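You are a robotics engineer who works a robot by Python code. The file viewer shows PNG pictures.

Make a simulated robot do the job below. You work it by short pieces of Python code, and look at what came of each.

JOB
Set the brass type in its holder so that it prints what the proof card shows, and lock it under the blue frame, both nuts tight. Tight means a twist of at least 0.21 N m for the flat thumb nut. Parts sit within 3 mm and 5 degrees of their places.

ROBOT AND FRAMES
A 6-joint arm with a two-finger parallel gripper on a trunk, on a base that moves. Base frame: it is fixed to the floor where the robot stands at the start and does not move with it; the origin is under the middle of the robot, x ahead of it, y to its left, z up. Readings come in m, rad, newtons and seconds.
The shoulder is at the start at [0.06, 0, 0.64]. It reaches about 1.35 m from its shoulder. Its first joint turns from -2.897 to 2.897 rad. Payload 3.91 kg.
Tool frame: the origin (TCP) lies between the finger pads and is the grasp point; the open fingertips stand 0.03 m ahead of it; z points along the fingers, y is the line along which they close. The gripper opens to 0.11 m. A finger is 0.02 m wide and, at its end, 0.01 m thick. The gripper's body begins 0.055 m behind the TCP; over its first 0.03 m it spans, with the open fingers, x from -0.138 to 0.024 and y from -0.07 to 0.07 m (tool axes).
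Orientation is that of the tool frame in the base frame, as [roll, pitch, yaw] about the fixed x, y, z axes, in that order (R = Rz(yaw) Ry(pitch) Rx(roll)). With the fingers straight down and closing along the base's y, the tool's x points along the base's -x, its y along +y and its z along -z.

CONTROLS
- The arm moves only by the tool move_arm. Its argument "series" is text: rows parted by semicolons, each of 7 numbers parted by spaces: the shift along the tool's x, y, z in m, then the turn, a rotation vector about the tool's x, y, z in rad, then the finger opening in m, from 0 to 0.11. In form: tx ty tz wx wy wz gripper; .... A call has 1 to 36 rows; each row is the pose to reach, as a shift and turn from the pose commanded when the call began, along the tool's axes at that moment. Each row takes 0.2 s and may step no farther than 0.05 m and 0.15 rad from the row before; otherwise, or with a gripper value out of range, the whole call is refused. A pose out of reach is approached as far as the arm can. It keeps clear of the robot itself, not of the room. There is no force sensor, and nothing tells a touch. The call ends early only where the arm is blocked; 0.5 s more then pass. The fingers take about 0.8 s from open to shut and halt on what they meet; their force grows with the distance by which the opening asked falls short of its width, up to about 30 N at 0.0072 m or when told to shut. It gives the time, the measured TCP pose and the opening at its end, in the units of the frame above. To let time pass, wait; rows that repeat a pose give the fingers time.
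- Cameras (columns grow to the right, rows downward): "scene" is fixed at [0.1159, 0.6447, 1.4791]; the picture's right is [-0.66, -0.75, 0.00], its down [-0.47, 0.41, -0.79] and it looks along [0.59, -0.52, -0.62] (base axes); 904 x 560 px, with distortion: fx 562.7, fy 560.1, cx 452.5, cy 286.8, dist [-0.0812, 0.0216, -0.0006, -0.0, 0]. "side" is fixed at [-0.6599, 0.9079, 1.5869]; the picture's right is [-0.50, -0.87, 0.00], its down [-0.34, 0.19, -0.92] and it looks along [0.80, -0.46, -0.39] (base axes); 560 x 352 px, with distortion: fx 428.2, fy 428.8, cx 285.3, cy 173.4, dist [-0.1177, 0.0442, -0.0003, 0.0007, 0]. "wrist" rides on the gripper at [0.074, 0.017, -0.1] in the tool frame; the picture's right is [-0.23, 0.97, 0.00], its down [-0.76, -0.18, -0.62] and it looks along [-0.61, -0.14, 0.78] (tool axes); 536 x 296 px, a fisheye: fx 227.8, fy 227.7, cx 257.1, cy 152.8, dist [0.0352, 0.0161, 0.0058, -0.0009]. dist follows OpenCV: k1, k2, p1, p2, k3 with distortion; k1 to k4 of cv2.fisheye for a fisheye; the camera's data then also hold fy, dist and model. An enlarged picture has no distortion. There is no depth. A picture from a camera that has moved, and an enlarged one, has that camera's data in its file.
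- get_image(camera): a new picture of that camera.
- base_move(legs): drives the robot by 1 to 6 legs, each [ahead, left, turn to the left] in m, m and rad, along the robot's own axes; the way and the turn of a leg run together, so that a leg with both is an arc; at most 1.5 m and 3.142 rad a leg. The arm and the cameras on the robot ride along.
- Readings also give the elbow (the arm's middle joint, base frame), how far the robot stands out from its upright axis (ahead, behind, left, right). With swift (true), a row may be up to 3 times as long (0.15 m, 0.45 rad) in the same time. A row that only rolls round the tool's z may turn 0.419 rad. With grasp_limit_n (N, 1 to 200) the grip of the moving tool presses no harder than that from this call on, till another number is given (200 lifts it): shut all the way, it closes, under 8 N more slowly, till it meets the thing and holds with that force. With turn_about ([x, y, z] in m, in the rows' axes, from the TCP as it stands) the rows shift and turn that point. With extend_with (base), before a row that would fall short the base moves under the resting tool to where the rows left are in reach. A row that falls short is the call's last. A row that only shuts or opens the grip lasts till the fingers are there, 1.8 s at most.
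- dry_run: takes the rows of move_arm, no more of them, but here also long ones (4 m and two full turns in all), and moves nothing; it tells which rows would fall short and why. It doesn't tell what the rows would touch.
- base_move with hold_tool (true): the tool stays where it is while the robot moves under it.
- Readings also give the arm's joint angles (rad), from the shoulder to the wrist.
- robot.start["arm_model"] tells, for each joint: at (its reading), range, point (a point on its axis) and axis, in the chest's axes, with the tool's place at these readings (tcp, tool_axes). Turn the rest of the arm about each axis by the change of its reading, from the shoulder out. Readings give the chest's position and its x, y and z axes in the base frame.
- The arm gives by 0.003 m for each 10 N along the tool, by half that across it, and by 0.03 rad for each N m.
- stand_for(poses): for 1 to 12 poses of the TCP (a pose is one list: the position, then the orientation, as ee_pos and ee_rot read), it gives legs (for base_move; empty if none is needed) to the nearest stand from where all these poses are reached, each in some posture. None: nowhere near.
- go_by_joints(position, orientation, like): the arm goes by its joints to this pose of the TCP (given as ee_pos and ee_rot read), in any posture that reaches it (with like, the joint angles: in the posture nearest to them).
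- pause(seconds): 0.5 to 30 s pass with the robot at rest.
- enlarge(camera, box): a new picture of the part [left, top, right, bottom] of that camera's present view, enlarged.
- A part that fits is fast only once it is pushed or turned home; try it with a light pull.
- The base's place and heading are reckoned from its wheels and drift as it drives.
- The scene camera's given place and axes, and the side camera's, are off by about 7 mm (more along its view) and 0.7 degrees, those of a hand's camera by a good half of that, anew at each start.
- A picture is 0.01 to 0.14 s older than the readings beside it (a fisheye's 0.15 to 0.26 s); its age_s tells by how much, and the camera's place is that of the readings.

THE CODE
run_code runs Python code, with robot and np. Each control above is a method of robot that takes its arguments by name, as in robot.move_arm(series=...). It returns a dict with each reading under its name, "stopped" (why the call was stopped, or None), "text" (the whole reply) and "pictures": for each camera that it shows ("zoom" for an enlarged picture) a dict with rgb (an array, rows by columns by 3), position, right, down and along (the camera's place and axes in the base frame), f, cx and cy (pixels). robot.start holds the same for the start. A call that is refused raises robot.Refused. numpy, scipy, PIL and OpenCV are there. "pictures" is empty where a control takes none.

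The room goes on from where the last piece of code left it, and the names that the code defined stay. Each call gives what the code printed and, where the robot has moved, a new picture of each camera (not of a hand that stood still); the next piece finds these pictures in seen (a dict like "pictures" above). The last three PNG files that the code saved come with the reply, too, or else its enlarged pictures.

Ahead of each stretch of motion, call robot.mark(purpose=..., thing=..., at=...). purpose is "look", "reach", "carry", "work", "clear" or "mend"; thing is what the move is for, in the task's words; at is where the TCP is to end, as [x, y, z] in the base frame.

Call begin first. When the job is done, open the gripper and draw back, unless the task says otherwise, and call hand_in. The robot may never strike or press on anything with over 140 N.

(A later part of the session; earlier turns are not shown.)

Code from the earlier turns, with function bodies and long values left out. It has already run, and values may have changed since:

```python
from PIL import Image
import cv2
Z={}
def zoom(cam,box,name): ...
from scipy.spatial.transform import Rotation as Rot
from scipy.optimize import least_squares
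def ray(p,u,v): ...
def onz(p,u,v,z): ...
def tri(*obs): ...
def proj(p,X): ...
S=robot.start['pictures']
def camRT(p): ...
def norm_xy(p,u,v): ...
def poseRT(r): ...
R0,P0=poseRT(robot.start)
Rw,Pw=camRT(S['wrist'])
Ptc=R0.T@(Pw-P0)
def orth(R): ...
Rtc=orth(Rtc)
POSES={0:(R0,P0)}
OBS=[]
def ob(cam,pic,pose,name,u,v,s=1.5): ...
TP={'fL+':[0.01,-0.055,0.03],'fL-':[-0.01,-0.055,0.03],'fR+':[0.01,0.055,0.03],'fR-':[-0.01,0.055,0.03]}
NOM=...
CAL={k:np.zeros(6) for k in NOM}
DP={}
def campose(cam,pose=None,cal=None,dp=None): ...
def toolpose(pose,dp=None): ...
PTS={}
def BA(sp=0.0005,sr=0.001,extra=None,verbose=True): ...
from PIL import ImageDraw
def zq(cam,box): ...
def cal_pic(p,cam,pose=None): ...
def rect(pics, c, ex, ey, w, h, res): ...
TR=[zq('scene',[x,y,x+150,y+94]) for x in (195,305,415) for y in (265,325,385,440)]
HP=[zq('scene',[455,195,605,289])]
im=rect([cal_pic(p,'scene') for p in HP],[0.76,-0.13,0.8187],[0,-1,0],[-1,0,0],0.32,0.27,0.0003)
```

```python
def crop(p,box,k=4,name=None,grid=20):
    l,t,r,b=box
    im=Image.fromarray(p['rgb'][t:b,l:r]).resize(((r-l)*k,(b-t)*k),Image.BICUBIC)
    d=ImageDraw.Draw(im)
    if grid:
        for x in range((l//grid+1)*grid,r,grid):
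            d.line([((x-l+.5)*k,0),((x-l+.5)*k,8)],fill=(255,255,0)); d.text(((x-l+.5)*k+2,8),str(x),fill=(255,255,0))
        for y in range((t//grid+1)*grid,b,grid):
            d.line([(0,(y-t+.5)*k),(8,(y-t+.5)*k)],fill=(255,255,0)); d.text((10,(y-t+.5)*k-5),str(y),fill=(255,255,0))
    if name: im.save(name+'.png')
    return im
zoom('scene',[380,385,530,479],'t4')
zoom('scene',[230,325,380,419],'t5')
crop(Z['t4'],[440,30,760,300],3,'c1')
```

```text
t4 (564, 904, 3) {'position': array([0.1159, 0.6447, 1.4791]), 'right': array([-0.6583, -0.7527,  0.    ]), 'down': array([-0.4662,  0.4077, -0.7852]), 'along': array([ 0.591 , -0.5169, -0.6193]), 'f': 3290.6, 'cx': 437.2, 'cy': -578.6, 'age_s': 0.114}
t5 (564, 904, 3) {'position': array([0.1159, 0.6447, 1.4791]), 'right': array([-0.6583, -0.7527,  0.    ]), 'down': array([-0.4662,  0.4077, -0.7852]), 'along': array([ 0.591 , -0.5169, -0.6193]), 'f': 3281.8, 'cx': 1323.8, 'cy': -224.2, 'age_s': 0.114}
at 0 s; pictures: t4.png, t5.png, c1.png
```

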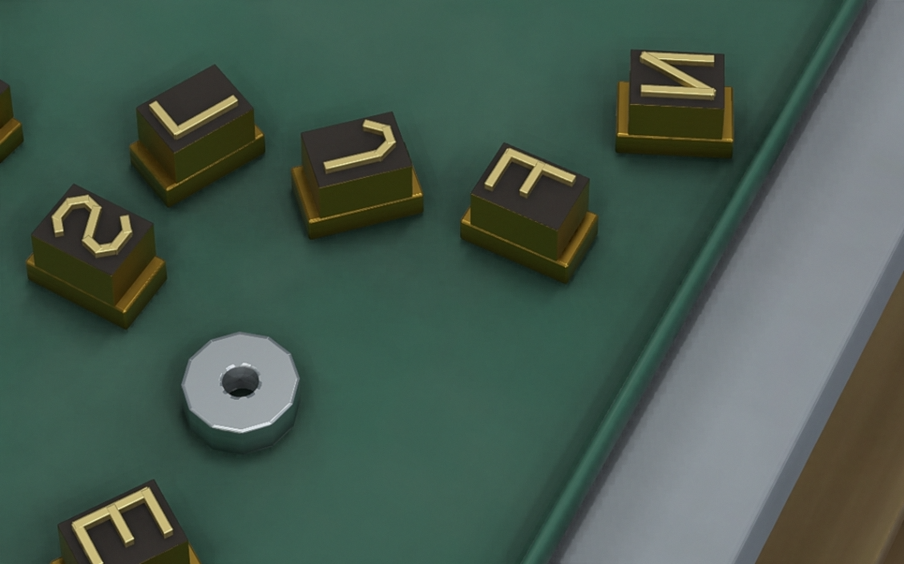

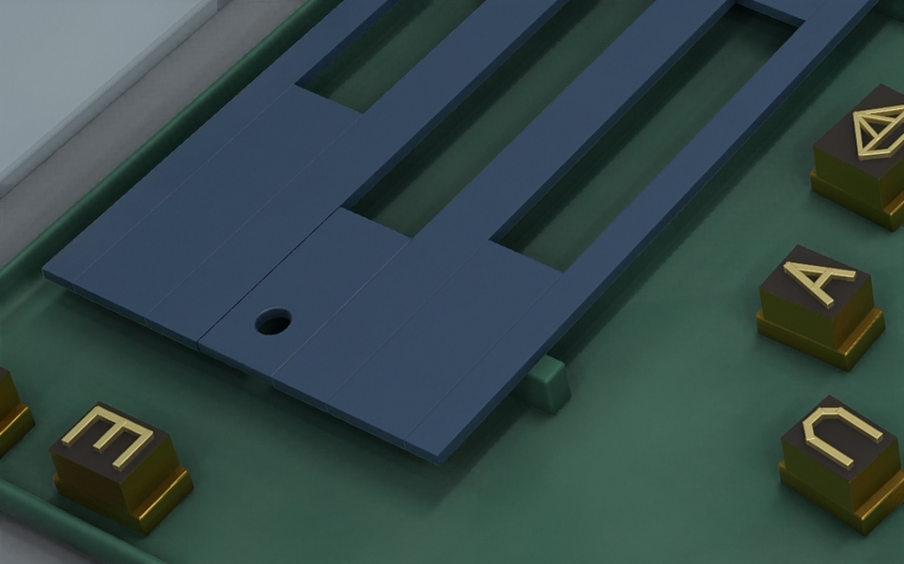

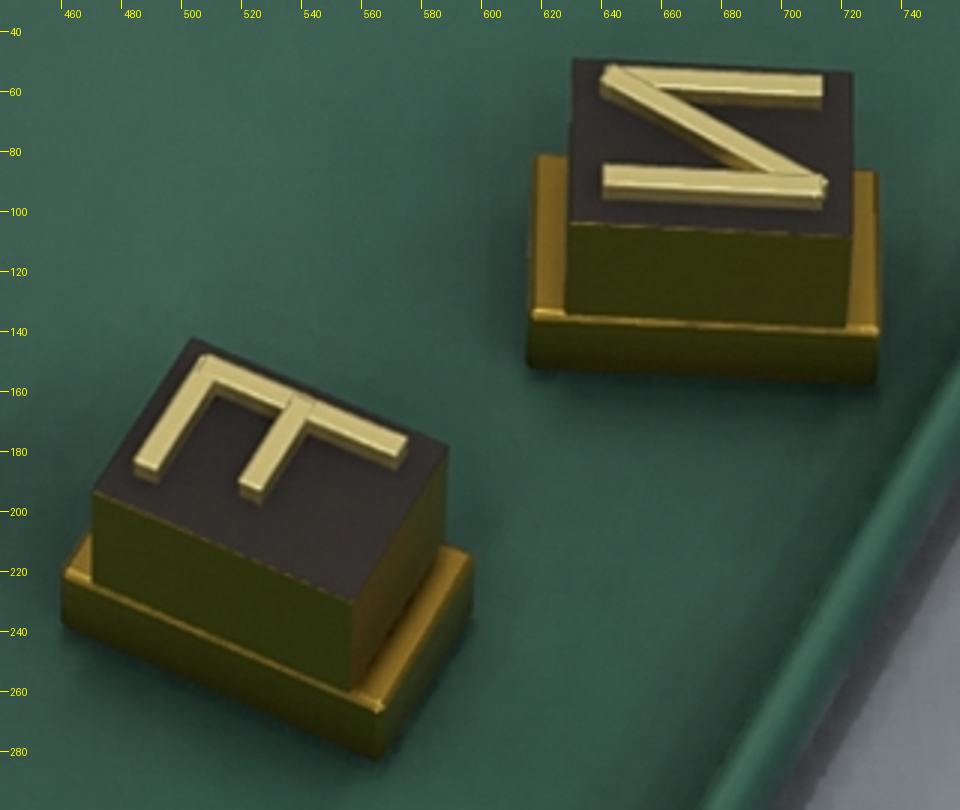

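```python
p=cal_pic(Z['t4'],'scene')
def s2(X,Y): return (440+X/3-.5,30+Y/3-.5)
# (sign along length a, sign along width b, level)
obsN=[((-1,1,'t'),(572,58)),((1,1,'t'),(853,72)),((1,-1,'t'),(853,236)),((-1,-1,'t'),(569,222)),((-1,1,'f'),(535,154)),((1,1,'f'),(879,171)),((1,-1,'f'),(880,331)),((-1,-1,'f'),(530,314)),((-1,-1,'b'),(526,368)),((1,-1,'b'),(877,385)),((-1,-1,'m'),(565,313)),((1,-1,'m'),(846,326))]
obsF=[((-1,1,'t'),(192,337)),((1,1,'t'),(449,446)),((1,-1,'t'),(353,601)),((-1,-1,'t'),(92,491)),((-1,-1,'f'),(62,571)),((1,-1,'f'),(381,709)),((1,1,'f'),(474,554)),((-1,-1,'b'),(61,625)),((1,-1,'b'),(379,761)),((1,1,'b'),(473,609)),((-1,-1,'m'),(92,582)),((1,-1,'m'),(351,689))]
def f(x):
    L,W,LF,WF,H,HF=x[:6];r=[]
    for k,O in enumerate([obsN,obsF]):
        cx,cy,th=x[6+3*k:9+3*k];a=np.array([np.cos(th),np.sin(th),0]);b=np.array([-a[1],a[0],0])
        for (sa,sb,l),uv in O:
            ll,ww,z={'t':(L,W,H),'m':(L,W,HF),'f':(LF,WF,HF),'b':(LF,WF,0)}[l]
            X=np.array([cx,cy,0.8222-H+z])+sa*ll/2*a+sb*ww/2*b
            r+=list(proj(p,X)[0]-s2(*uv))
    return r
sol=least_squares(f,[.024,.017,.03,.018,.02,.007,.494,.24,-2.3,.49,.29,-2.8]);print(sol.x*1000,np.std(sol.fun))
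# holder
def H2(u,v): return np.array([0.76-(v-449.5)*0.0003,-0.13-(u-532.5)*0.0003])
pk={1:[(365,298),(575,212),(612,306),(403,391)],2:[(327,472),(724,311),(762,405),(365,566)],3:[(411,597),(752,458),(789,552),(449,691)]}
for k,c in pk.items():
    c=np.array([H2(*q) for q in c]);print(k,c.mean(0),np.linalg.norm(c[0]-c[1]),np.linalg.norm(c[1]-c[2]),np.degrees(np.arctan2(*(c[0]-c[1]+c[3]-c[2])[::-1])))
p=cal_pic(Z['t5'],'scene')
for q in [(439,456),(439,464),(42,267),(45,276),(340,207),(412,238),(489,239),(563,273),(295,84),(362,113),(255,321),(292,321)]:
    print(q,onz(p,*q,0.82))
```

```text
[   23.9315    17.6108    29.7334    17.5473    19.6509     7.3416   493.7845   241.8751 -2340.6201   492.9525   292.8937 -2765.2617] 0.44621938394726124
1 [ 0.8043 -0.1169] 0.06807819034022572 0.030305940011819455 112.20108632382065
2 [ 0.7633 -0.1336] 0.1285212044761486 0.03041710045352778 112.07459925596167
3 [ 0.7225 -0.1503] 0.11047253052229769 0.030305940011819365 112.20642213602682
(439, 456) [0.6757 0.464  0.82  ]
(439, 464) [0.6734 0.4653 0.82  ]
(42, 267) [0.8041 0.5141 0.82  ]
(45, 276) [0.8004 0.5148 0.82  ]
(340, 207) [0.7718 0.4422 0.82  ]
(412, 238) [0.7484 0.4327 0.82  ]
(489, 239) [0.7343 0.4169 0.82  ]
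(563, 273) [0.7102 0.4079 0.82  ]
(295, 84) [0.8246 0.4292 0.82  ]
(362, 113) [0.8013 0.4202 0.82  ]
(255, 321) [0.7486 0.479  0.82  ]
(292, 321) [0.7421 0.4715 0.82  ]
at 0 s; pictures: none, as the robot has not moved
```

```python
from scipy.optimize import minimize
from scipy.ndimage import map_coordinates, gaussian_filter
def T2(u,v): return np.array([0.66-(v-519.5)*0.0005,0.35-(u-539.5)*0.0005])
init={'R':((143,277),20),'E1':((188,372),20),'E2':((828,410),143),'E3':((388,878),82),'L1':((712,543),-87),'L2':((558,707),-93),'J':((605,778),65),'U':((472,612),193),
 'V':((1018,732),18),'W':((948,660),-68),'D':((615,443),195),'O':((826,549),35),'N':((757,850),45),'S':((475,733),20),'*a':((944,748),45),'*b':((904,502),-35),
 'A':((522,517),20),'T':((806,664),200),'F':((656,852),20)}
SW={k:0.0176 for k in init}; SW['D']=0.0296
def uv2(th): return np.array([np.cos(th),np.sin(th),0]),np.array([-np.sin(th),np.cos(th),0])
def topness(rgb,ref):
    c=rgb.astype(float)+4; s=c.sum(-1,keepdims=True); ch=c/s; r=np.array(ref,float)+4; 
    d=((ch-r/r.sum())**2).sum(-1)/0.045**2+(np.log(s[...,0]/r.sum())/0.45)**2
    return np.exp(-d)
def fit_top(p,x,y,th,z,W,L=0.024,ref=None,free=False,rng=0.003):
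    if ref is None:
        a,b=uv2(th); im=rect([p],[x,y,z],-b,-a,W*0.9,L*0.9,0.0003).reshape(-1,3).astype(float)
        m=(im[:,2]>0.7*im[:,0])&(im[:,0]>im[:,1]-2)&(im.sum(1)<380); ref=np.median(im[m],0)
    T=topness(p['rgb'],ref); T=gaussian_filter(T,0.8)
    t=np.linspace(-.46,.46,40)
    def score(q,d):
        a,b=uv2(q[2]/10); c=np.array([q[0]/1000,q[1]/1000,z]); l,w=(q[3]/1000,q[4]/1000) if len(q)>3 else (L,W)
        I=[];O=[]
        for n,tt,h,ln in [(a,b,l/2,w),(-a,b,l/2,w),(b,a,w/2,l),(-b,a,w/2,l)]:
            base=c+n*h+t[:,None]*ln*tt
            for k in (0.35,1): I.append(base-n*d*k);O.append(base+n*d*k)
        uv=proj(p,np.concatenate(I+O)); v=map_coordinates(T,[uv[:,1],uv[:,0]],order=1); n=len(v)//2
        return -(v[:n].mean()-v[n:].mean())
    best=min(([x*1000+dx,y*1000+dy,(th+dt)*10] for dx in np.linspace(-rng,rng,7)*1000 for dy in np.linspace(-rng,rng,7)*1000 for dt in (-.1,0,.1)),key=lambda q:score(q,0.001))
    q=np.array(best+([L*1000,W*1000] if free else []))
    for d in (0.001,0.0005):
        s=minimize(score,q,args=(d,),method='Nelder-Mead',options=dict(initial_simplex=np.vstack([q,q+np.eye(len(q))*0.3]),xatol=0.005,fatol=1e-5)); q=s.x
    return np.r_[q[:2]/1000,q[2]/10,q[3:]/1000],-s.fun
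SP={};SORT={}
ZT=0.8222
scn=cal_pic(S['scene'],'scene')
tiles=[]
for k,((u,v),al) in init.items():
    x,y=T2(u,v); c=proj(scn,[x,y,ZT])[0]
    SP[k]=zq('scene',[c[0]-75,c[1]-47,c[0]+75,c[1]+47]); p=cal_pic(SP[k],'scene')
    q,s=fit_top(p,x,y,np.radians(al),ZT,SW[k]); q2,_=fit_top(p,*q,ZT,SW[k],free=True,rng=0.0005)
    SORT[k]=q; print(k,q[:2],round(np.degrees(q[2]),1),round(s,2),q2[3:]*1000)
    a,b=uv2(q[2]); im=Image.fromarray(rect([p],[q[0],q[1],ZT+0.0012],-b,-a,0.036,0.036,0.00018)); ImageDraw.Draw(im).text((3,3),k,fill=(255,255,255)); tiles.append(np.array(im))
tiles+=[tiles[0]*0]
Image.fromarray(np.vstack([np.hstack(tiles[i:i+5]) for i in range(0,20,5)])).save('tiles.png')
zoom('scene',[100,330,300,470],'wall1');zoom('side',[140,170,233,228],'wall2')
```

```text
R [0.7802 0.5492] 22.9 0.48 [23.7598 17.5409]
E1 [0.7332 0.5266] 22.4 0.48 [23.7669 17.7015]
E2 [0.7137 0.2063] 143.8 0.44 [22.9687 17.5977]
E3 [0.4806 0.4265] 78.8 0.62 [23.6642 17.6812]
L1 [0.6482 0.2647] -84.6 0.5 [23.4166 17.4374]
L2 [0.5665 0.3411] -94.3 0.59 [23.5397 17.435 ]
J [0.5297 0.3183] 66.4 0.61 [23.7209 17.3712]
U [0.6127 0.3839] 192.9 0.53 [23.6171 17.5977]
V [0.5528 0.1105] 10.8 0.53 [23.6477 17.4064]
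W [0.5883 0.1465] -74.0 0.47 [23.3906 17.6154]
D [0.6977 0.3133] 196.0 0.53 [23.5138 29.432 ]
O [0.6452 0.2066] 38.4 0.46 [23.6816 17.277 ]
N [0.494  0.2417] 45.6 0.48 [23.644  17.5477]
S [0.5529 0.3828] 18.7 0.6 [23.6534 17.5608]
*a [0.5449 0.1488] 47.1 0.51 [23.5981 17.2308]
*b [0.6677 0.1681] -27.6 0.51 [23.273  17.6809]
A [0.6617 0.3588] 21.5 0.56 [23.5727 17.4483]
T [0.5872 0.2178] 201.4 0.54 [23.5918 17.3186]
F [0.493  0.2927] 21.1 0.53 [23.641 17.649]
wall1 (564, 904, 3) {'position': array([0.1159, 0.6447, 1.4791]), 'right': array([-0.6583, -0.7527,  0.    ]), 'down': array([-0.4662,  0.4077, -0.7852]), 'along': array([ 0.591 , -0.5169, -0.6193]), 'f': 2148.6, 'cx': 1444.5, 'cy': -167.0, 'age_s': 0.114}
wall2 (350, 560, 3) {'position': array([-0.6599,  0.9079,  1.5869]), 'right': array([-0.4979, -0.8673,  0.    ]), 'down': array([-0.3395,  0.1949, -0.9202]), 'along': array([ 0.7981, -0.4581, -0.3914]), 'f': 2515.5, 'cx': 867.5, 'cy': 22.1, 'age_s': 0.14}
at 0 s; pictures: tiles.png, wall1.png, wall2.png
```

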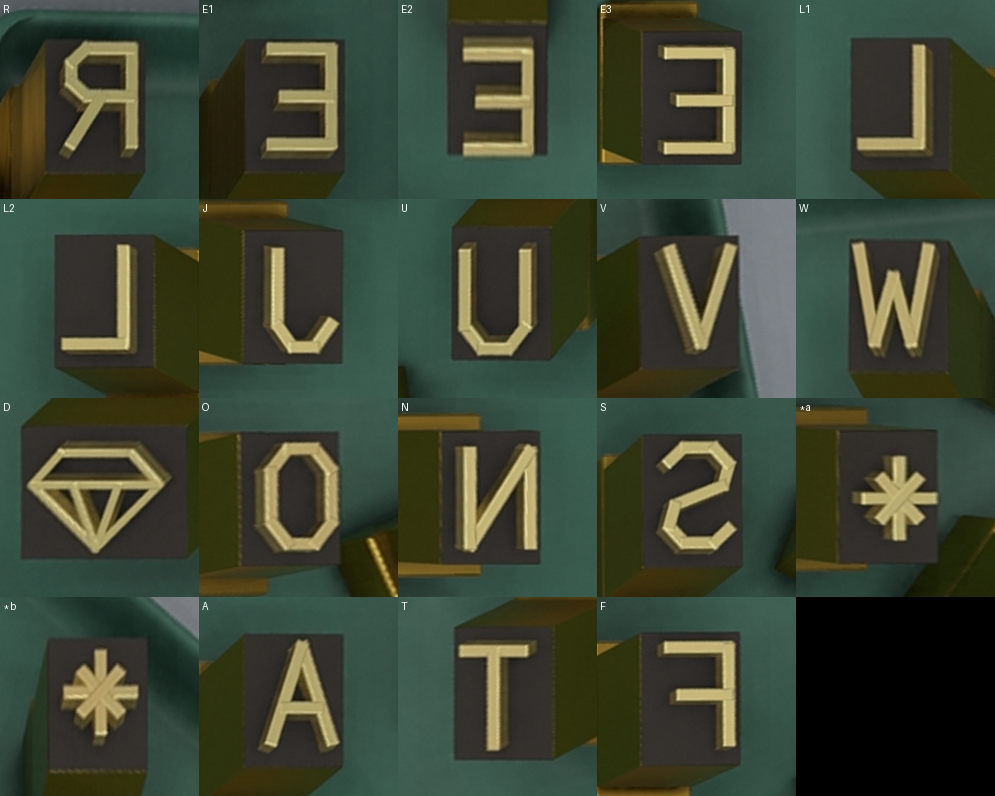

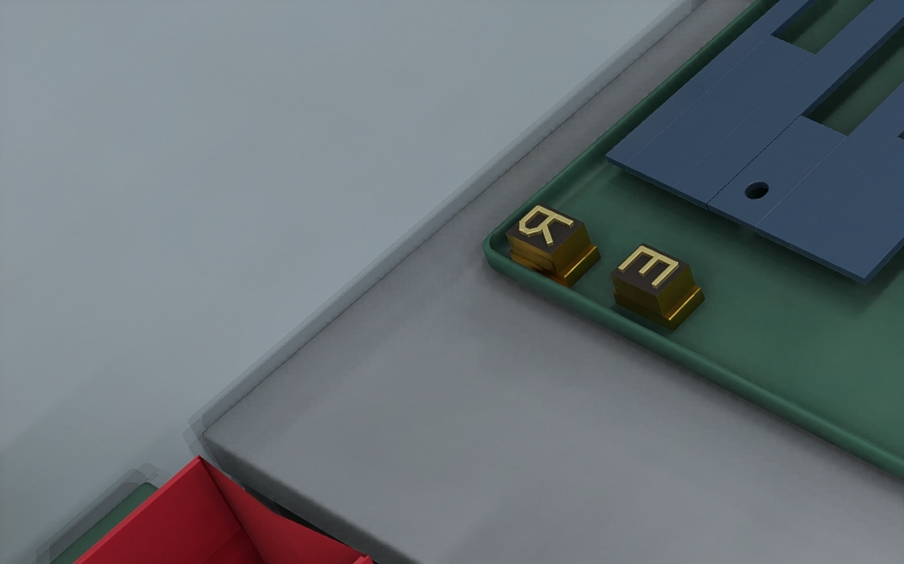

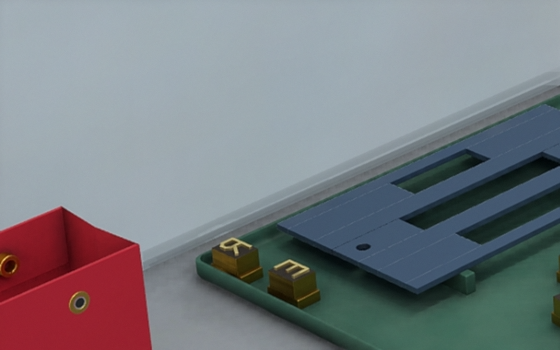

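```python
zoom('scene',[420,40,680,240],'wall3');zoom('side',[270,60,420,200],'wall4');zoom('scene',[560,360,860,548],'wall5')
p=cal_pic(Z['wall1'],'scene')
nU=np.array([np.cos(np.radians(22.15)),np.sin(np.radians(22.15)),0]); nL=np.array([-nU[1],nU[0],0])
def UL(X): X=np.asarray(X); return np.array([X[...,:2]@nU[:2],X[...,:2]@nL[:2]]).T
for q in [(203,433),(690,10),(420,563)]: print(q,UL(onz(p,*q,0.80)))
print({k:UL(v[:2]).round(4) for k,v in SORT.items()})
print('rim',tri((p,483,245),(cal_pic(Z['wall2'],'side'),196,258)))
```

```text
wall3 (564, 904, 3) {'position': array([0.1159, 0.6447, 1.4791]), 'right': array([-0.6583, -0.7527,  0.    ]), 'down': array([-0.4662,  0.4077, -0.7852]), 'along': array([ 0.591 , -0.5169, -0.6193]), 'f': 1528.9, 'cx': 179.1, 'cy': 691.8, 'age_s': 0.114}
wall4 (350, 560, 3) {'position': array([-0.6599,  0.9079,  1.5869]), 'right': array([-0.4979, -0.8673,  0.    ]), 'down': array([-0.3395,  0.1949, -0.9202]), 'along': array([ 0.7981, -0.4581, -0.3914]), 'f': 1053.3, 'cx': 130.1, 'cy': 283.6, 'age_s': 0.14}
wall5 (564, 904, 3) {'position': array([0.1159, 0.6447, 1.4791]), 'right': array([-0.6583, -0.7527,  0.    ]), 'down': array([-0.4662,  0.4077, -0.7852]), 'along': array([ 0.591 , -0.5169, -0.6193]), 'f': 1559.6, 'cx': -294.1, 'cy': -204.9, 'age_s': 0.114}
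(203, 433) [0.9881 0.3359]
(690, 10) [0.9871 0.077 ]
(420, 563) [0.8723 0.3377]
{'R': array([0.9297, 0.2145]), 'E1': array([0.8777, 0.2113]), 'E2': array([ 0.7388, -0.078 ]), 'E3': array([0.6059, 0.2138]), 'L1': array([0.7002, 0.0008]), 'L2': array([0.6533, 0.1023]), 'J': array([0.6107, 0.0951]), 'U': array([0.7123, 0.1246]), 'V': array([ 0.5537, -0.1061]), 'W': array([ 0.6002, -0.0861]), 'D': array([0.7644, 0.0271]), 'O': array([ 0.6755, -0.0519]), 'N': array([0.5487, 0.0376]), 'S': array([0.6564, 0.1461]), '*a': array([ 0.5607, -0.0676]), '*b': array([ 0.6818, -0.0961]), 'A': array([0.7481, 0.0829]), 'T': array([ 0.626 , -0.0197]), 'F': array([0.5669, 0.0852])}
rim (array([0.7955, 0.5695, 0.8136]), [0.0009, 0.0009])
at 0 s; pictures: wall3.png, wall4.png, wall5.png
```

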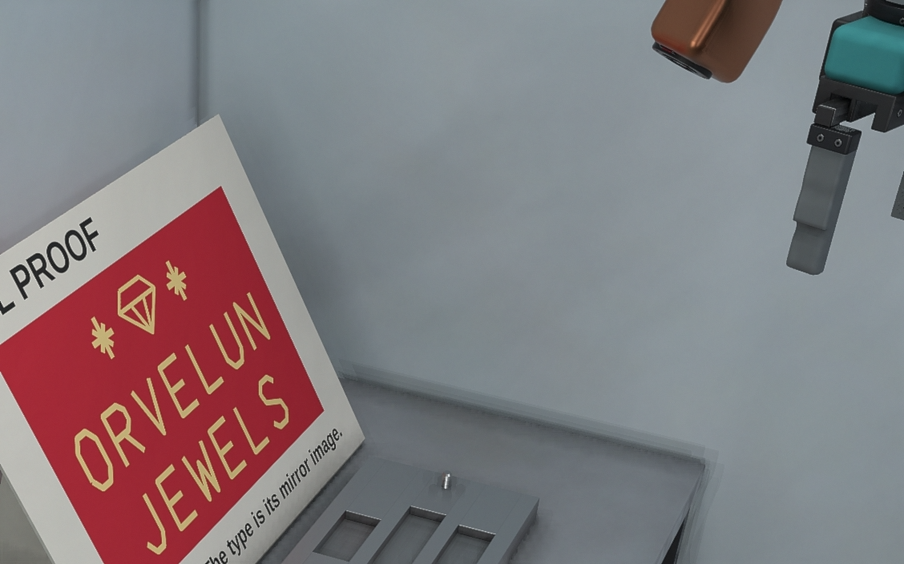

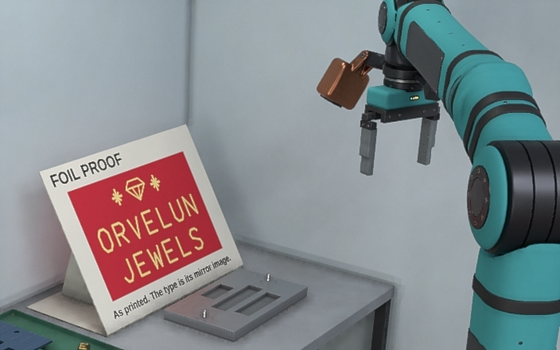

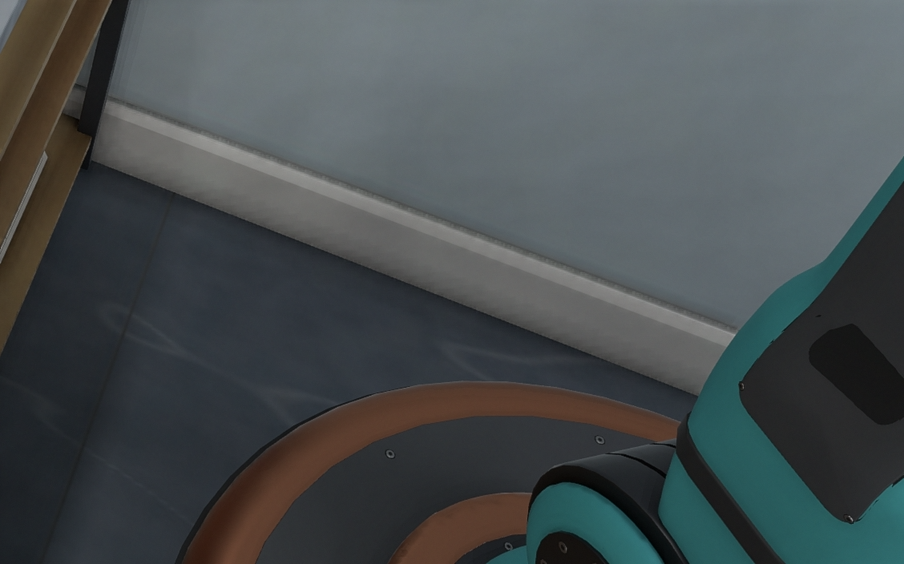

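```python
C=lambda n,c: cal_pic(Z[n],c)
o1,d1=ray(C('wall3','scene'),199,60);o2,d2=ray(C('wall4','side'),190,60)
t=np.linalg.solve(np.stack([d1[:2],-d2[:2]],1),(o2-o1)[:2]);print('corner',UL(o1+t[0]*d1))
print('skirting',UL(onz(C('wall5','scene'),93,161,0)),UL(onz(C('wall5','scene'),697,395,0)))
print('table R',UL(onz(C('wall3','scene'),706,463,.8)),UL(onz(C('wall3','scene'),345,377,.8)))
for n,a,b in [('cTR',(C('card','scene'),519,20),(C('wall4','side'),186,124)),('cTL',(C('card','scene'),240,202),(C('wall4','side'),40,171)),('cBR',(C('card','scene'),656,324),(C('wall4','side'),243,264)),('cBL',(scn,435,290),(C('wall4','side'),108,335))]:
    X,e=tri(a,b);print(n,UL(X),X[2],e)
for n,a,b in [('cu low',(175,288),(208,191)),('cu far',(68,218),(149,153)),('cu top',(152,91),(185,102)),('cu hinge',(258,76),(229,97)),('cu n',(125,248),(167,166)),('rail',(383,355),(264,213)),('rail2',(529,255),(361,181))]:
    X,e=tri((C('g1','scene'),*a),(C('g2','side'),*b));print(n,R0.T@(X-P0),e)
print('studs',UL(PTS['st1']),UL(PTS['st2']),'pockets',UL([0.8043,-0.1169]),UL([0.7633,-0.1336]),UL([0.7225,-0.1503]))
print('frame',UL(PTS['fh1']),UL(PTS['fh2']),UL(PTS['fNL']),UL(PTS['fNR']))
```

```text
corner [ 0.9859 -0.7123]
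skirting [ 0.4813 -0.6779] [-0.152  -0.6723]
table R [ 0.4776 -0.6871] [ 0.8187 -0.6927]
cTR [ 0.9111 -0.5973] 1.0613410833236243 [0.0001, 0.0001]
cTL [ 0.9111 -0.1704] 1.0643182989649556 [0.0004, 0.0004]
cBR [ 0.7517 -0.5781] 0.806746003873953 [0.0014, 0.0014]
cBL [ 0.7636 -0.1712] 0.8010004395914663 [0.0002, 0.0002]
cu low [-0.101   0.0144 -0.0457] [0.0002, 0.0002]
cu far [-0.131   0.0645 -0.0803] [0.0008, 0.0008]
cu top [-0.1201  0.035  -0.1283] [0.0005, 0.0005]
cu hinge [-0.0834  0.0148 -0.1372] [0.0005, 0.0005]
cu n [-0.0951  0.072  -0.0763] [0.0005, 0.0005]
rail [ 0.0251  0.0607 -0.058 ] [0.0001, 0.0001]
rail2 [ 0.0217 -0.056  -0.0732] [0.0006, 0.0006]
studs [ 0.6568 -0.305 ] [ 0.6566 -0.5159] pockets [ 0.7009 -0.4115] [ 0.6566 -0.4115] [ 0.6125 -0.4116]
frame [0.869  0.1594] [ 0.8661 -0.0532] [0.8004 0.1746] [ 0.7974 -0.0669]
at 0 s; pictures: none, as the robot has not moved
```

```python
import itertools,time
RD=np.diag([-1.,1,-1]); deg=np.radians
def Rtool(phi,tx=0,ty=0): return Rot.from_euler('z',phi).as_matrix()@RD@Rot.from_rotvec([tx,ty,0]).as_matrix()
def XY(U,L): return U*nU+L*nL
def rectpts(c,th,l,w,n=12):
    a,b=uv2(th);t=np.linspace(-.5,.5,n)[:,None];c=np.r_[c[:2],0]
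    return np.vstack([c+a*l/2+b*w*t,c-a*l/2+b*w*t,c+b*w/2+a*l*t,c-b*w/2+a*l*t])[:,:2]
from scipy.spatial.distance import cdist
def fingers(k,op=0.034,off=0.003):
    x,y,th=SORT[k];a,b=uv2(th);c=np.array([x,y,0])+b*off
    return np.vstack([rectpts(c+s*a*(op/2+0.005),th,0.01,0.02) for s in (1,-1)])
p=cal_pic(S['scene'],'scene')
print('rim corners',[UL(onz(p,*q,0.8136)).round(4) for q in [(207,391),(343,271),(547,343),(446,516)]])
order=['*a','D','*b','O','R','V','E1','L1','U','N','J','E2','W','E3','L2','S']
left=list(SORT)
for k in order:
    left.remove(k);F=fingers(k)
    d={j:cdist(F,rectpts(SORT[j],SORT[j][2],0.024,SW[j])).min() for j in left};j=min(d,key=d.get)
    u=UL(F);print(k,j,round(d[j]*1000,1),'U',u[:,0].min().round(3),u[:,0].max().round(3),'L',u[:,1].min().round(3),u[:,1].max().round(3))
def wrap(a): return (a+np.pi)%(2*np.pi)-np.pi
def opts(k):
    x,y,th=SORT[k];az=np.arctan2(y,x-0.06);o=[]
    for flip in ([0,np.pi] if k in('*a','*b','O','N','S') else [0]):
        for mode,s in (('A',-1),('B',1)):
            ph=az+wrap(th+flip+s*np.pi/2-az)
            if abs(ph-az)<2.9 and not(k=='R' and mode=='A'): o.append((mode,flip,ph,deg(22.15)+s*np.pi/2))
    return o
def best(order):
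    st={None:(0,0.0,[])}
    for k in order:
        ns={}
        for o in opts(k):
            c=min((v[0]+max(abs(v[1]-o[2]),1.2)+max(abs(o[2]-o[3]),1.2),v[2]) for v in st.values())
            ns[o]=(c[0],o[3],c[1]+[(k,o[0],round(np.degrees(o[1])),round(np.degrees(o[2])))])
        st=ns
    return min(st.values())
for E in itertools.permutations(['E1','E2','E3']):
  for Ls in (('L1','L2'),('L2','L1')):
    o=['*a','D','*b','O','R','V',E[0],Ls[0],'U','N','J',E[1],'W',E[2],Ls[1],'S'];b=best(o);print(round(b[0],1),' '.join(f'{k}:{m}{ph}' for k,m,f,ph in b[2]))
```

```text
rim corners [array([0.9516, 0.2251]), array([ 0.9455, -0.1269]), array([ 0.5199, -0.1193]), array([0.5247, 0.2346])]
*a V 10.7 U 0.531 0.588 L -0.085 -0.044
D L1 25.1 U 0.736 0.792 L 0.011 0.037
*b O 5.5 U 0.659 0.709 L -0.121 -0.067
O L1 20.0 U 0.646 0.703 L -0.066 -0.032
R E1 13.0 U 0.902 0.957 L 0.207 0.228
V W 7.6 U 0.526 0.583 L -0.118 -0.088
E1 A 144.4 U 0.851 0.905 L 0.204 0.224
L1 E2 47.7 U 0.686 0.72 L -0.029 0.029
U A 15.6 U 0.684 0.74 L 0.107 0.136
N F 16.1 U 0.519 0.576 L 0.02 0.06
J F 3.3 U 0.582 0.635 L 0.071 0.123
E2 T 82.6 U 0.714 0.759 L -0.108 -0.051
W T 31.9 U 0.59 0.616 L -0.114 -0.059
E3 S 57.6 U 0.58 0.627 L 0.187 0.244
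L2 S 7.5 U 0.635 0.677 L 0.072 0.13
S F 68.6 U 0.629 0.684 L 0.138 0.161
47.8 *a:A-43 D:B-74 *b:B62 O:B128 R:B113 V:B101 E1:B112 L1:B5 U:A103 N:A-44 J:A-24 E2:A54 W:B16 E3:B169 L2:B-4 S:B109
47.8 *a:A-43 D:B-74 *b:B62 O:B128 R:B113 V:B101 E1:B112 L2:B-4 U:A103 N:A-44 J:A-24 E2:A54 W:B16 E3:B169 L1:B5 S:B109
46.1 *a:A-43 D:B-74 *b:B62 O:B128 R:B113 V:B101 E1:B112 L1:B5 U:A103 N:A-44 J:A-24 E3:A-11 W:B16 E2:A54 L2:B-4 S:B109
46.3 *a:A-43 D:B-74 *b:B62 O:B128 R:B113 V:B101 E1:B112 L2:B-4 U:A103 N:A-44 J:A-24 E3:A-11 W:B16 E2:A54 L1:B5 S:B109
46.3 *a:A-43 D:B-74 *b:B62 O:B128 R:B113 V:B101 E2:A54 L1:B5 U:A103 N:A-44 J:A-24 E1:A-68 W:B16 E3:B169 L2:B-4 S:B109
46.1 *a:A-43 D:B-74 *b:B62 O:B128 R:B113 V:B101 E2:A54 L2:B-4 U:A103 N:A-44 J:A-24 E1:A-68 W:B16 E3:B169 L1:B5 S:B109
46.3 *a:A-43 D:B-74 *b:B62 O:B128 R:B113 V:B101 E2:A54 L1:B5 U:A103 N:A-44 J:A-24 E3:A-11 W:B16 E1:B112 L2:B-4 S:B109
46.1 *a:A-43 D:B-74 *b:B62 O:B128 R:B113 V:B101 E2:A54 L2:B-4 U:A103 N:A-44 J:A-24 E3:A-11 W:B16 E1:B112 L1:B5 S:B109
46.1 *a:A-43 D:B-74 *b:B62 O:B128 R:B113 V:B101 E3:B169 L1:B5 U:A103 N:A-44 J:A-24 E1:A-68 W:B16 E2:A54 L2:B-4 S:B109
46.3 *a:A-43 D:B-74 *b:B62 O:B128 R:B113 V:B101 E3:B169 L2:B-4 U:A103 N:A-44 J:A-24 E1:A-68 W:B16 E2:A54 L1:B5 S:B109
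47.8 *a:A-43 D:B-74 *b:B62 O:B128 R:B113 V:B101 E3:B169 L1:B5 U:A103 N:A-44 J:A-24 E2:A54 W:B16 E1:B112 L2:B-4 S:B109
47.8 *a:A-43 D:B-74 *b:B62 O:B128 R:B113 V:B101 E3:B169 L2:B-4 U:A103 N:A-44 J:A-24 E2:A54 W:B16 E1:B112 L1:B5 S:B109
at 0 s; pictures: none, as the robot has not moved
```

```python
from scipy.ndimage import uniform_filter1d
# state: fingertip centre xyz, heading phi, tilt x, tilt y, opening
def st2pose(s):
    R=Rtool(*s[3:6]); return R,np.array(s[:3])-0.03*R[:,2]
CUR=np.r_[P0+[0,0,-0.03],0,0,0,0.11]
LOG=[]
def plan(wps,smooth=2.0):
    pts=[CUR.copy()];T=[0]
    for w in wps:
        s,v=np.array(w[0],float),w[1]; om=w[2] if len(w)>2 else 0.135
        a,b=st2pose(pts[-1]),st2pose(s)
        d=max(np.linalg.norm(a[1]-b[1])/v,np.linalg.norm(s[3:6]-pts[-1][3:6])/om,0.3)
        pts.append(s);T.append(T[-1]+d)
    pts=np.array(pts);T=np.array(T);n=int(np.ceil(T[-1]+smooth-1e-6));T=T*(n-smooth)/T[-1]+smooth/2
    K=20;t=np.arange(0,n*K+1)/K
    D=np.stack([np.interp(t,T,pts[:,i]) for i in range(7)],1)
    if smooth: D=uniform_filter1d(D,int(smooth*K)//2*2+1,axis=0,mode='nearest')
    rows=D[K::K];rows[-1]=pts[-1]
    return rows
def series(rows):
    Rc,Pc=st2pose(CUR);out=[]
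    for s in rows:
        R,P=st2pose(s);out.append(' '.join(f'{x:.6f}' for x in np.r_[Rc.T@(P-Pc),Rot.from_matrix(Rc.T@R).as_rotvec(),np.clip(s[6],0,0.11)]))
    return '; '.join(out)
def send(rows,**kw):
    global CUR,LAST
    rows=np.array(rows)
    while len(rows):
        n=min(36,len(rows))
        r=robot.move_arm(series=series(rows[:n]),**kw);CUR=rows[n-1].copy();rows=rows[n:];LAST=r
        Rm,Pm=poseRT(r);Rc,Pc=st2pose(CUR)
        e=(Pm-Pc)*1000;er=Rot.from_matrix(Rm@Rc.T).as_rotvec()*1000
        LOG.append((CUR.copy(),Pm,Rm,r['width'],r['joint angles']))
        print(f"t={r['time_s']} n={n} err mm {e.round(1)} mrad {er.round(1)} w={r['width']} q6={r['joint angles'][-1]} stop={r['stopped']}")
        if r['stopped']: print(r['text']);raise RuntimeError('stopped')
    return r
def mark(p,t,s): robot.mark(purpose=p,thing=t,at=[round(float(x),4) for x in st2pose(s)[1]])
OP=0.034;OFF=0.003
x,y,th=SORT['*a'];a,b=uv2(th);g=np.array([x,y,0])+b*OFF
hov=np.r_[g[:2],0.845,th-np.pi/2,0,0,OP]
rows=plan([(hov+[0,-0.02,0.05,0,0,0,0],0.045),(hov,0.025)],3)
print(len(rows),robot.dry_run(series=series(rows))['text'])
mark('reach','brass type: star',hov)
r=send(rows,grasp_limit_n=15)
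print(r['text'])
```

```text
16 every row is in reach
t=5.0 n=16 err mm [-0.1  2.2  2.6] mrad [-3.4  3.1 -5.8] w=0.034 q6=1.061 stop=None
time_s: 5.0
ee_pos: [0.5426, 0.153, 0.8776]
ee_rot: [-3.137, 0.0, 2.387]
width: 0.034
joint angles: [-0.309, -0.119, 0.0, 2.051, -0.002, 1.211, 1.061]
elbow: [0.0379, -0.009, 1.2337]
joints allow a turn about the tool's z of: [1.92, -4.014]
robot x, y, heading: [-0.0033, 0.0005, 0.003]
stands out: [0.689, 0.305, 0.305, 0.305]
chest position: [0.0623, -0.0002, 0.6391]
chest axes: [[1.0, 0.0, -0.0023], [0.0, 1.0, -0.0004], [0.0023, 0.0004, 1.0]]
at 5 s; pictures: scene, wrist, side
```

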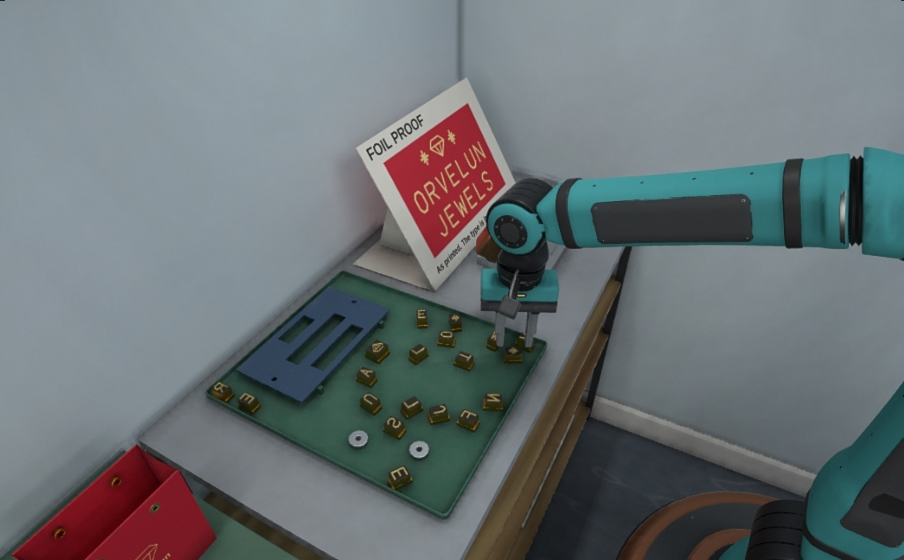

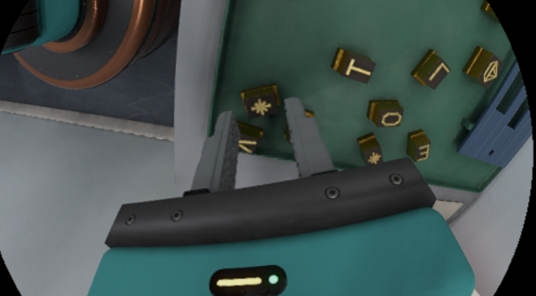

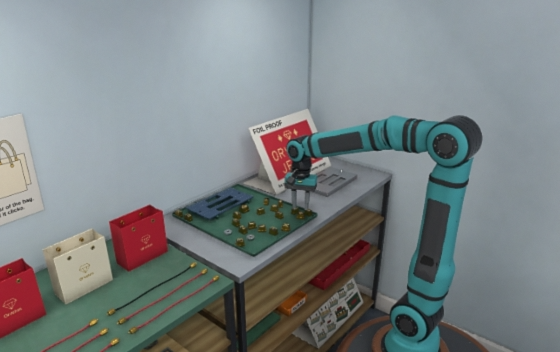

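```python
POSES[1]=poseRT(LAST)
w=seen['wrist'];Rw,Pw=camRT(w);print(POSES[1][0].T@Rw,POSES[1][0].T@(Pw-POSES[1][1]))
Z['h1a']=zq('wrist',[215,70,305,160]);Z['h1b']=zq('scene',[440,280,590,374]);Z['h1c']=zq('wrist',[325,35,445,165]);Z['h1d']=zq('side',[255,170,348,228])
crop(Z['h1a'],[0,0,536,536],2,'c1',50);crop(Z['h1b'],[220,0,720,520],2,'c2',50);crop(Z['h1c'],[0,0,536,536],2,'c3',50)
```

```text
[[-0.2259 -0.7613 -0.6076]
 [ 0.9742 -0.1768 -0.1405]
 [-0.0005 -0.6237  0.7817]] [ 0.0738  0.0162 -0.0997]
at 5 s; pictures: c1.png, c2.png, c3.png
```

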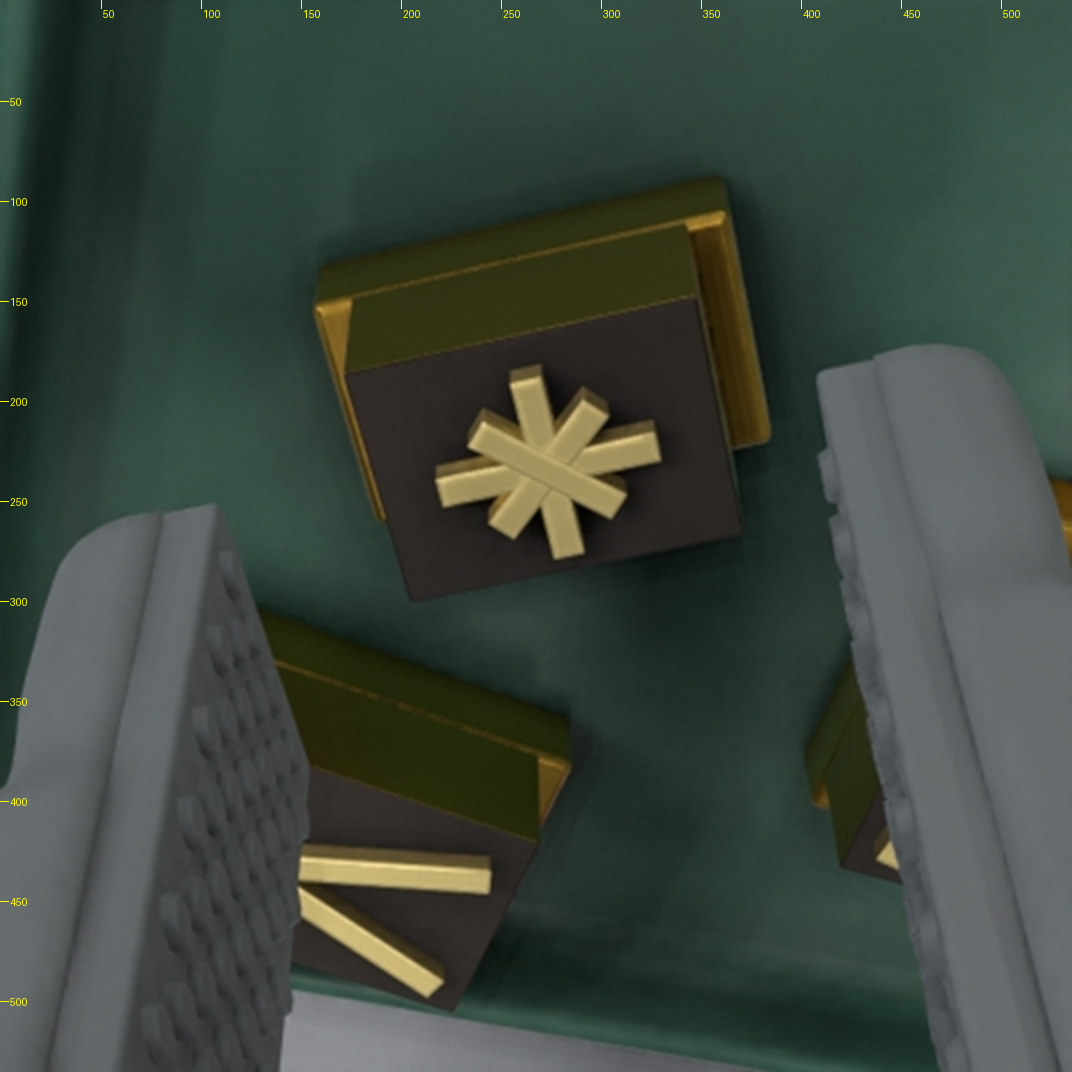

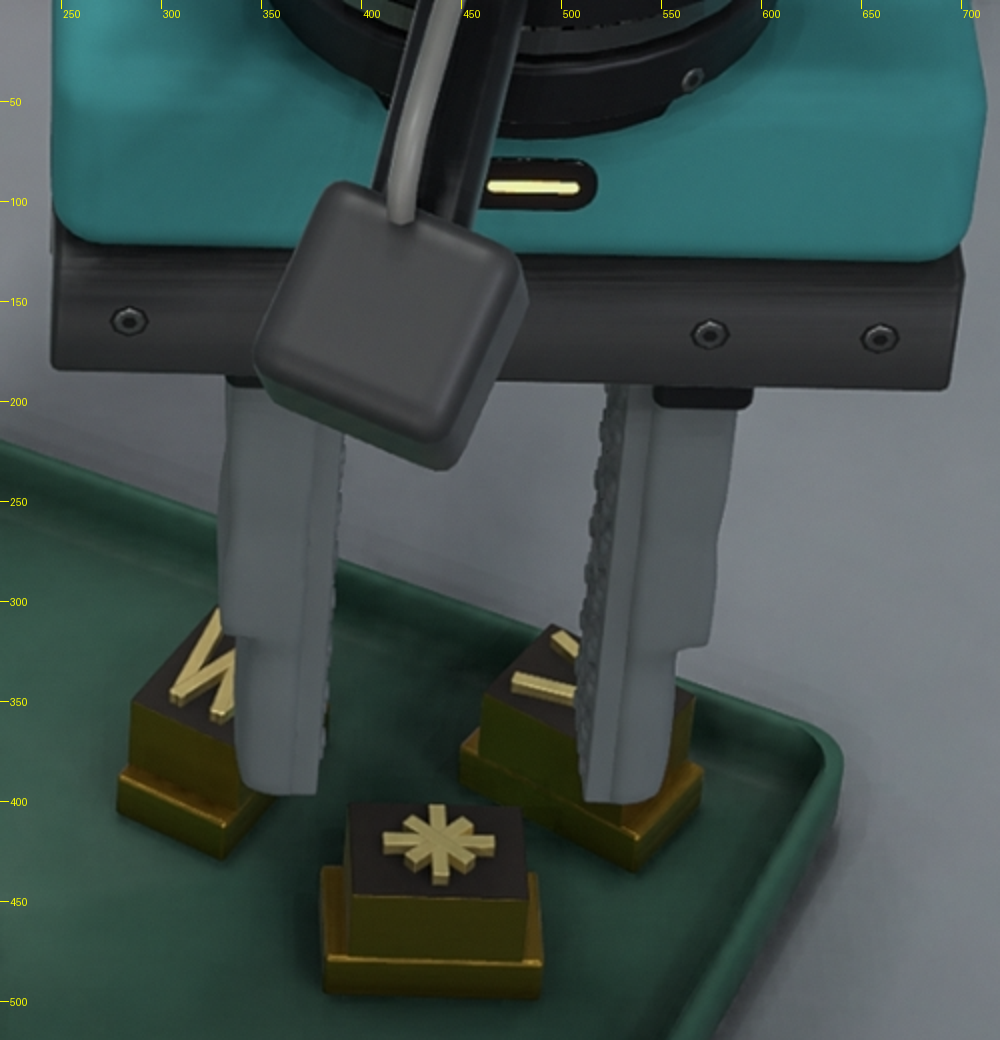

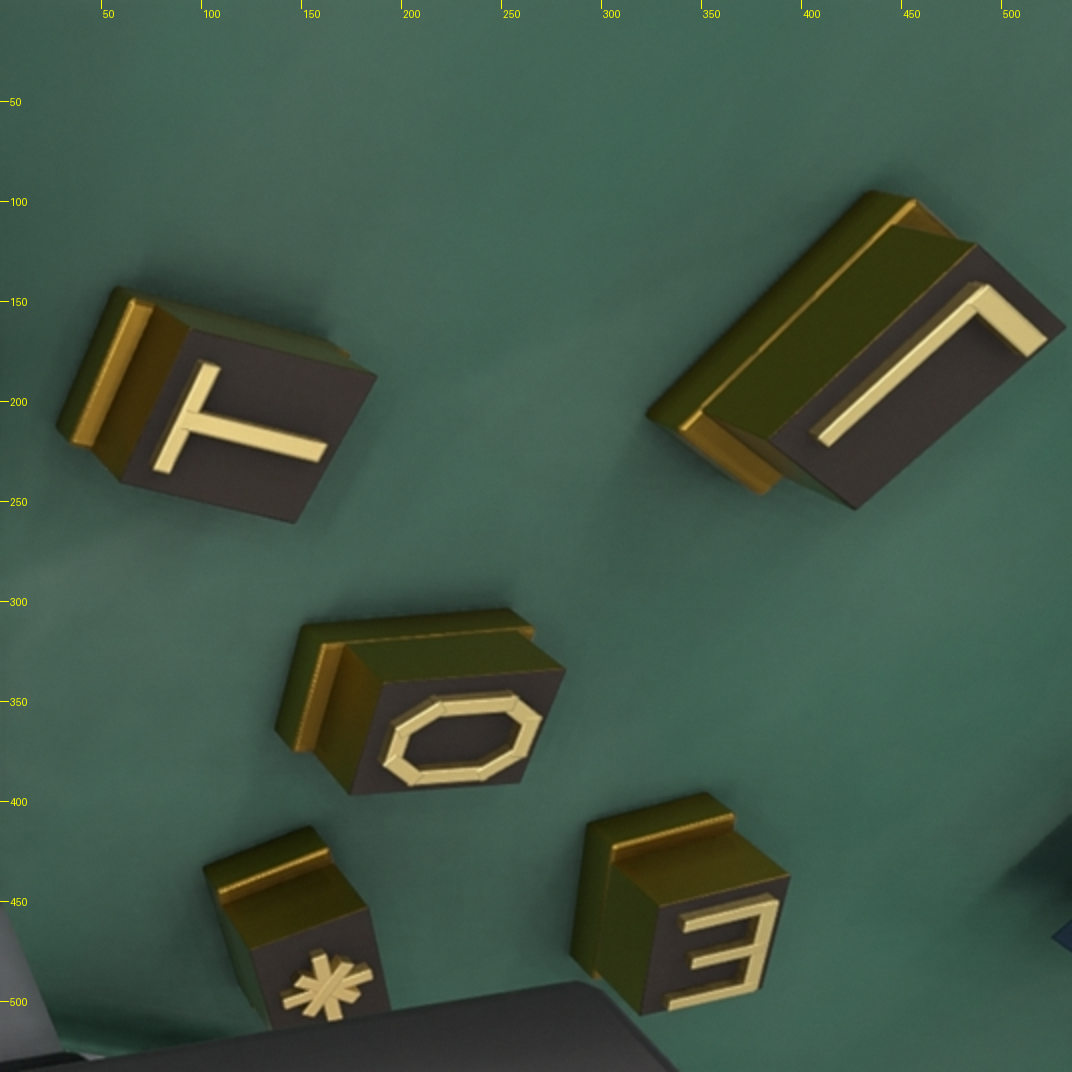

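```python
Rw1,Pw1=camRT(seen['wrist'])
NOM['wrist']=(orth((Rtc+POSES[1][0].T@Rw1)/2),np.array([0.074,0.0165,-0.1]))
WID={0:0.11,1:0.034}
TPAR=np.array([0.0005,0.025,0.0245,0.046,-0.0655]) # pad offset, screw x, y1, y2, z
def tpoint(n,pose,tp):
    if n[0]=='f': return np.array([0.01 if n[2]=='+' else -0.01,(WID[pose]/2+tp[0])*(1 if n[1]=='R' else -1),0.03])
    return np.array([tp[1],{'1':-tp[3],'2':-tp[2],'3':tp[2],'4':tp[3]}[n[2]],tp[4]])
TPN={'fL+','fL-','fR+','fR-','sc1','sc2','sc3','sc4'}
def BA(sp=0.0008,sr=0.002,verbose=True,show=None):
    global TPAR
    names=sorted({o[2] for o in OBS if o[2] not in TPN})
    for n in names:
        if n not in PTS:
            A=np.zeros((3,3));b=np.zeros(3)
            for cam,pose,nn,xy,s in OBS:
                if nn==n:
                    R,o=campose(cam,pose);d=R@np.r_[xy,1];d/=np.linalg.norm(d);M=np.eye(3)-np.outer(d,d);A+=M;b+=M@o
            PTS[n]=np.linalg.lstsq(A,b,rcond=None)[0]
    ps=sorted({o[1] for o in OBS}); cams=['scene','side','wrist']
    x0=np.concatenate([CAL[c] for c in cams]+[DP.get(p,np.zeros(6)) for p in ps]+[PTS[n] for n in names]+[TPAR])
    def unpack(x):
        cal={c:x[6*i:6*i+6] for i,c in enumerate(cams)}
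        dp={p:x[18+6*i:24+6*i] for i,p in enumerate(ps)}
        k=18+6*len(ps)
        return cal,dp,{n:x[k+3*i:k+3*i+3] for i,n in enumerate(names)},x[-5:]
    groups=[[n for n in names if n.startswith('c_')],[n for n in names if n[0] in 'hp']]
    def f(x):
        cal,dp,pts,tpar=unpack(x);r=[];cache={}
        tp={p:toolpose(p,dp) for p in ps}
        for cam,pose,n,xy,s in OBS:
            key=(cam,pose if cam=='wrist' else 0)
            if key not in cache: cache[key]=campose(cam,pose,cal,dp)
            R,P=cache[key]
            X=tp[pose][1]+tp[pose][0]@tpoint(n,pose,tpar) if n in TPN else pts[n]
            c=R.T@(X-P); r+=list((c[:2]/c[2]-xy)/s)
        for c in cams:
            k=0.6 if c=='wrist' else 1
            r+=list(cal[c][:3]/(0.012*k))+list(cal[c][3:]/(0.008*k))
        for p in ps: r+=list(dp[p][:3]/sr)+list(dp[p][3:]/sp)
        for g in groups:
            z=np.array([pts[n][2] for n in g]); r+=list((z-z.mean())/0.0001)
        r+=[(tpar[0]-0.0005)/0.001]
        return np.array(r)
    sol=least_squares(f,x0,x_scale=0.001,loss='soft_l1',f_scale=2)
    cal,dp,pts,TPAR=unpack(sol.x);CAL.update(cal);DP.update(dp);PTS.update(pts)
    cov=np.linalg.inv(sol.jac.T@sol.jac);sd=np.sqrt(np.diag(cov))
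    if verbose:
        for i,c in enumerate(cams): print(c,CAL[c],'+-',sd[6*i:6*i+6])
        for p in ps: print('pose',p,DP[p])
        print('TPAR',TPAR)
        k=18+6*len(ps)
        for i,n in enumerate(names):
            if show is None or n in show: print(n,PTS[n],sd[k+3*i:k+3*i+3])
        r=sol.fun[:2*len(OBS)].reshape(-1,2)
        print('rms',np.sqrt((r**2).mean()))
        for o,e in zip(OBS,r):
            if np.abs(e).max()>2: print('  big',o[:3],e)
h=lambda X,Y,l=0,t=0,k=2:(l+X/k-.5,t+Y/k-.5)
ob('wrist','h1a',1,'fL+',*h(217,503),2);ob('wrist','h1a',1,'fL-',*h(310,768),3);ob('wrist','h1a',1,'fR+',*h(815,371),2)
ob('scene','h1b',1,'fR+',*h(317,795,220),1);ob('scene','h1b',1,'fL+',*h(587,802,220),1)
ob('scene','h1b',1,'sc4',*h(129,321,220),.7);ob('scene','h1b',1,'sc2',*h(710,334,220),.7);ob('scene','h1b',1,'sc1',*h(880,338,220),.7)
for n,q in zip(['sc4','sc3','sc2','sc1'],[(511,131),(550,114),(643,76),(680,61)]): ob('scene','g4',0,n,*q,1)
for n,q in zip(['sc1','sc2','sc3','sc4'],[(42,361.5),(118.5,350),(330,317.5),(432,303)]): ob('wrist','g3',0,n,*q,1.5)
for k in ['*a','T','O','L1','E2']:
    c=np.r_[SORT[k][:2],ZT]; PTS['c_'+k]=c.copy()
    ob('scene',SP[k],0,'c_'+k,*proj(cal_pic(SP[k],'scene'),c)[0],0.6)
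for k,pic,cs in [('*a','h1a',[(346,374),(696,296),(742,534),(411,602)]),('T','h1c',[(190,326),(377,375),(296,523),(121,482)]),('O','h1c',[(384,683),(566,669),(521,782),(350,795)]),('L1','h1c',[(976,243),(1066,327),(856,511),(767,439)]),('E2','h1c',[(660,907),(790,874),(762,990),(641,1015)])]:
    P=np.array([np.r_[h(*q),1] for q in cs]);X=np.cross(np.cross(P[0],P[2]),np.cross(P[1],P[3]));ob('wrist',pic,1,'c_'+k,X[0]/X[2],X[1]/X[2],0.8)
BA()
```

```text
scene [-0.0083 -0.0079 -0.0043  0.0014  0.0015 -0.0008] +- [0.0022 0.002  0.0015 0.0022 0.0017 0.0022]
side [ 0.0019  0.0022 -0.0048  0.0063  0.001  -0.0014] +- [0.0026 0.0025 0.0021 0.0045 0.0038 0.0046]
wrist [-0.0024 -0.0001  0.0032  0.0029 -0.0018 -0.007 ] +- [0.0026 0.002  0.0016 0.0004 0.0003 0.0004]
pose 0 [ 0.0009 -0.     -0.0009  0.0001 -0.0001  0.0002]
pose 1 [-0.0001  0.0003  0.0009 -0.0002  0.0001 -0.0002]
TPAR [ 0.0009  0.0235  0.0252  0.0459 -0.0642]
*a [0.5446 0.1503 0.8258] [0.0012 0.0012 0.0015]
*b [0.6674 0.1687 0.8256] [0.0015 0.0014 0.0016]
N [0.4942 0.2432 0.8255] [0.0012 0.0013 0.0016]
O [0.6446 0.208  0.8259] [0.0014 0.0013 0.0016]
S [0.5541 0.383  0.8243] [0.0028 0.0019 0.0038]
c_*a [0.5443 0.1506 0.8247] [0.0008 0.0008 0.001 ]
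c_E2 [0.7126 0.2074 0.8247] [0.0011 0.0009 0.001 ]
c_L1 [0.6476 0.2659 0.8247] [0.001  0.0009 0.001 ]
c_O [0.6444 0.2081 0.8247] [0.001  0.0009 0.001 ]
c_T [0.5868 0.2193 0.8247] [0.0009 0.0008 0.001 ]
fNL [0.6754 0.4637 0.8223] [0.0019 0.0015 0.002 ]
fNR [0.7626 0.2394 0.8213] [0.005  0.0032 0.0047]
fh1 [0.7444 0.4751 0.8228] [0.0021 0.0015 0.0021]
fh2 [0.8205 0.2778 0.8234] [0.0059 0.0032 0.0052]
hFL [0.7832 0.0106 0.82  ] [0.0015 0.0013 0.0012]
hNL [ 0.6465 -0.0445  0.82  ] [0.0011 0.0011 0.0012]
hNR [ 0.7401 -0.2756  0.82  ] [0.0014 0.0015 0.0012]
nut1 [0.5018 0.3788 0.8136] [0.0024 0.0018 0.0036]
nut2 [0.5735 0.4327 0.812 ] [0.0029 0.0018 0.0039]
p1FR [ 0.8299 -0.1416  0.82  ] [0.0015 0.0014 0.0012]
p1NR [ 0.8017 -0.1531  0.82  ] [0.0014 0.0014 0.0012]
p2FR [ 0.8003 -0.1861  0.82  ] [0.0014 0.0014 0.0012]
p2NR [ 0.772  -0.1976  0.82  ] [0.0014 0.0014 0.0012]
p3FR [ 0.7558 -0.1945  0.82  ] [0.0013 0.0013 0.0012]
p3NR [ 0.7281 -0.2057  0.82  ] [0.0013 0.0013 0.0012]
st1 [ 0.7227 -0.0343  0.831 ] [0.003  0.003  0.0028]
st2 [ 0.8016 -0.2304  0.8316] [0.0016 0.0015 0.0015]
rms 0.4467337826116493
at 5 s; pictures: none, as the robot has not moved
```

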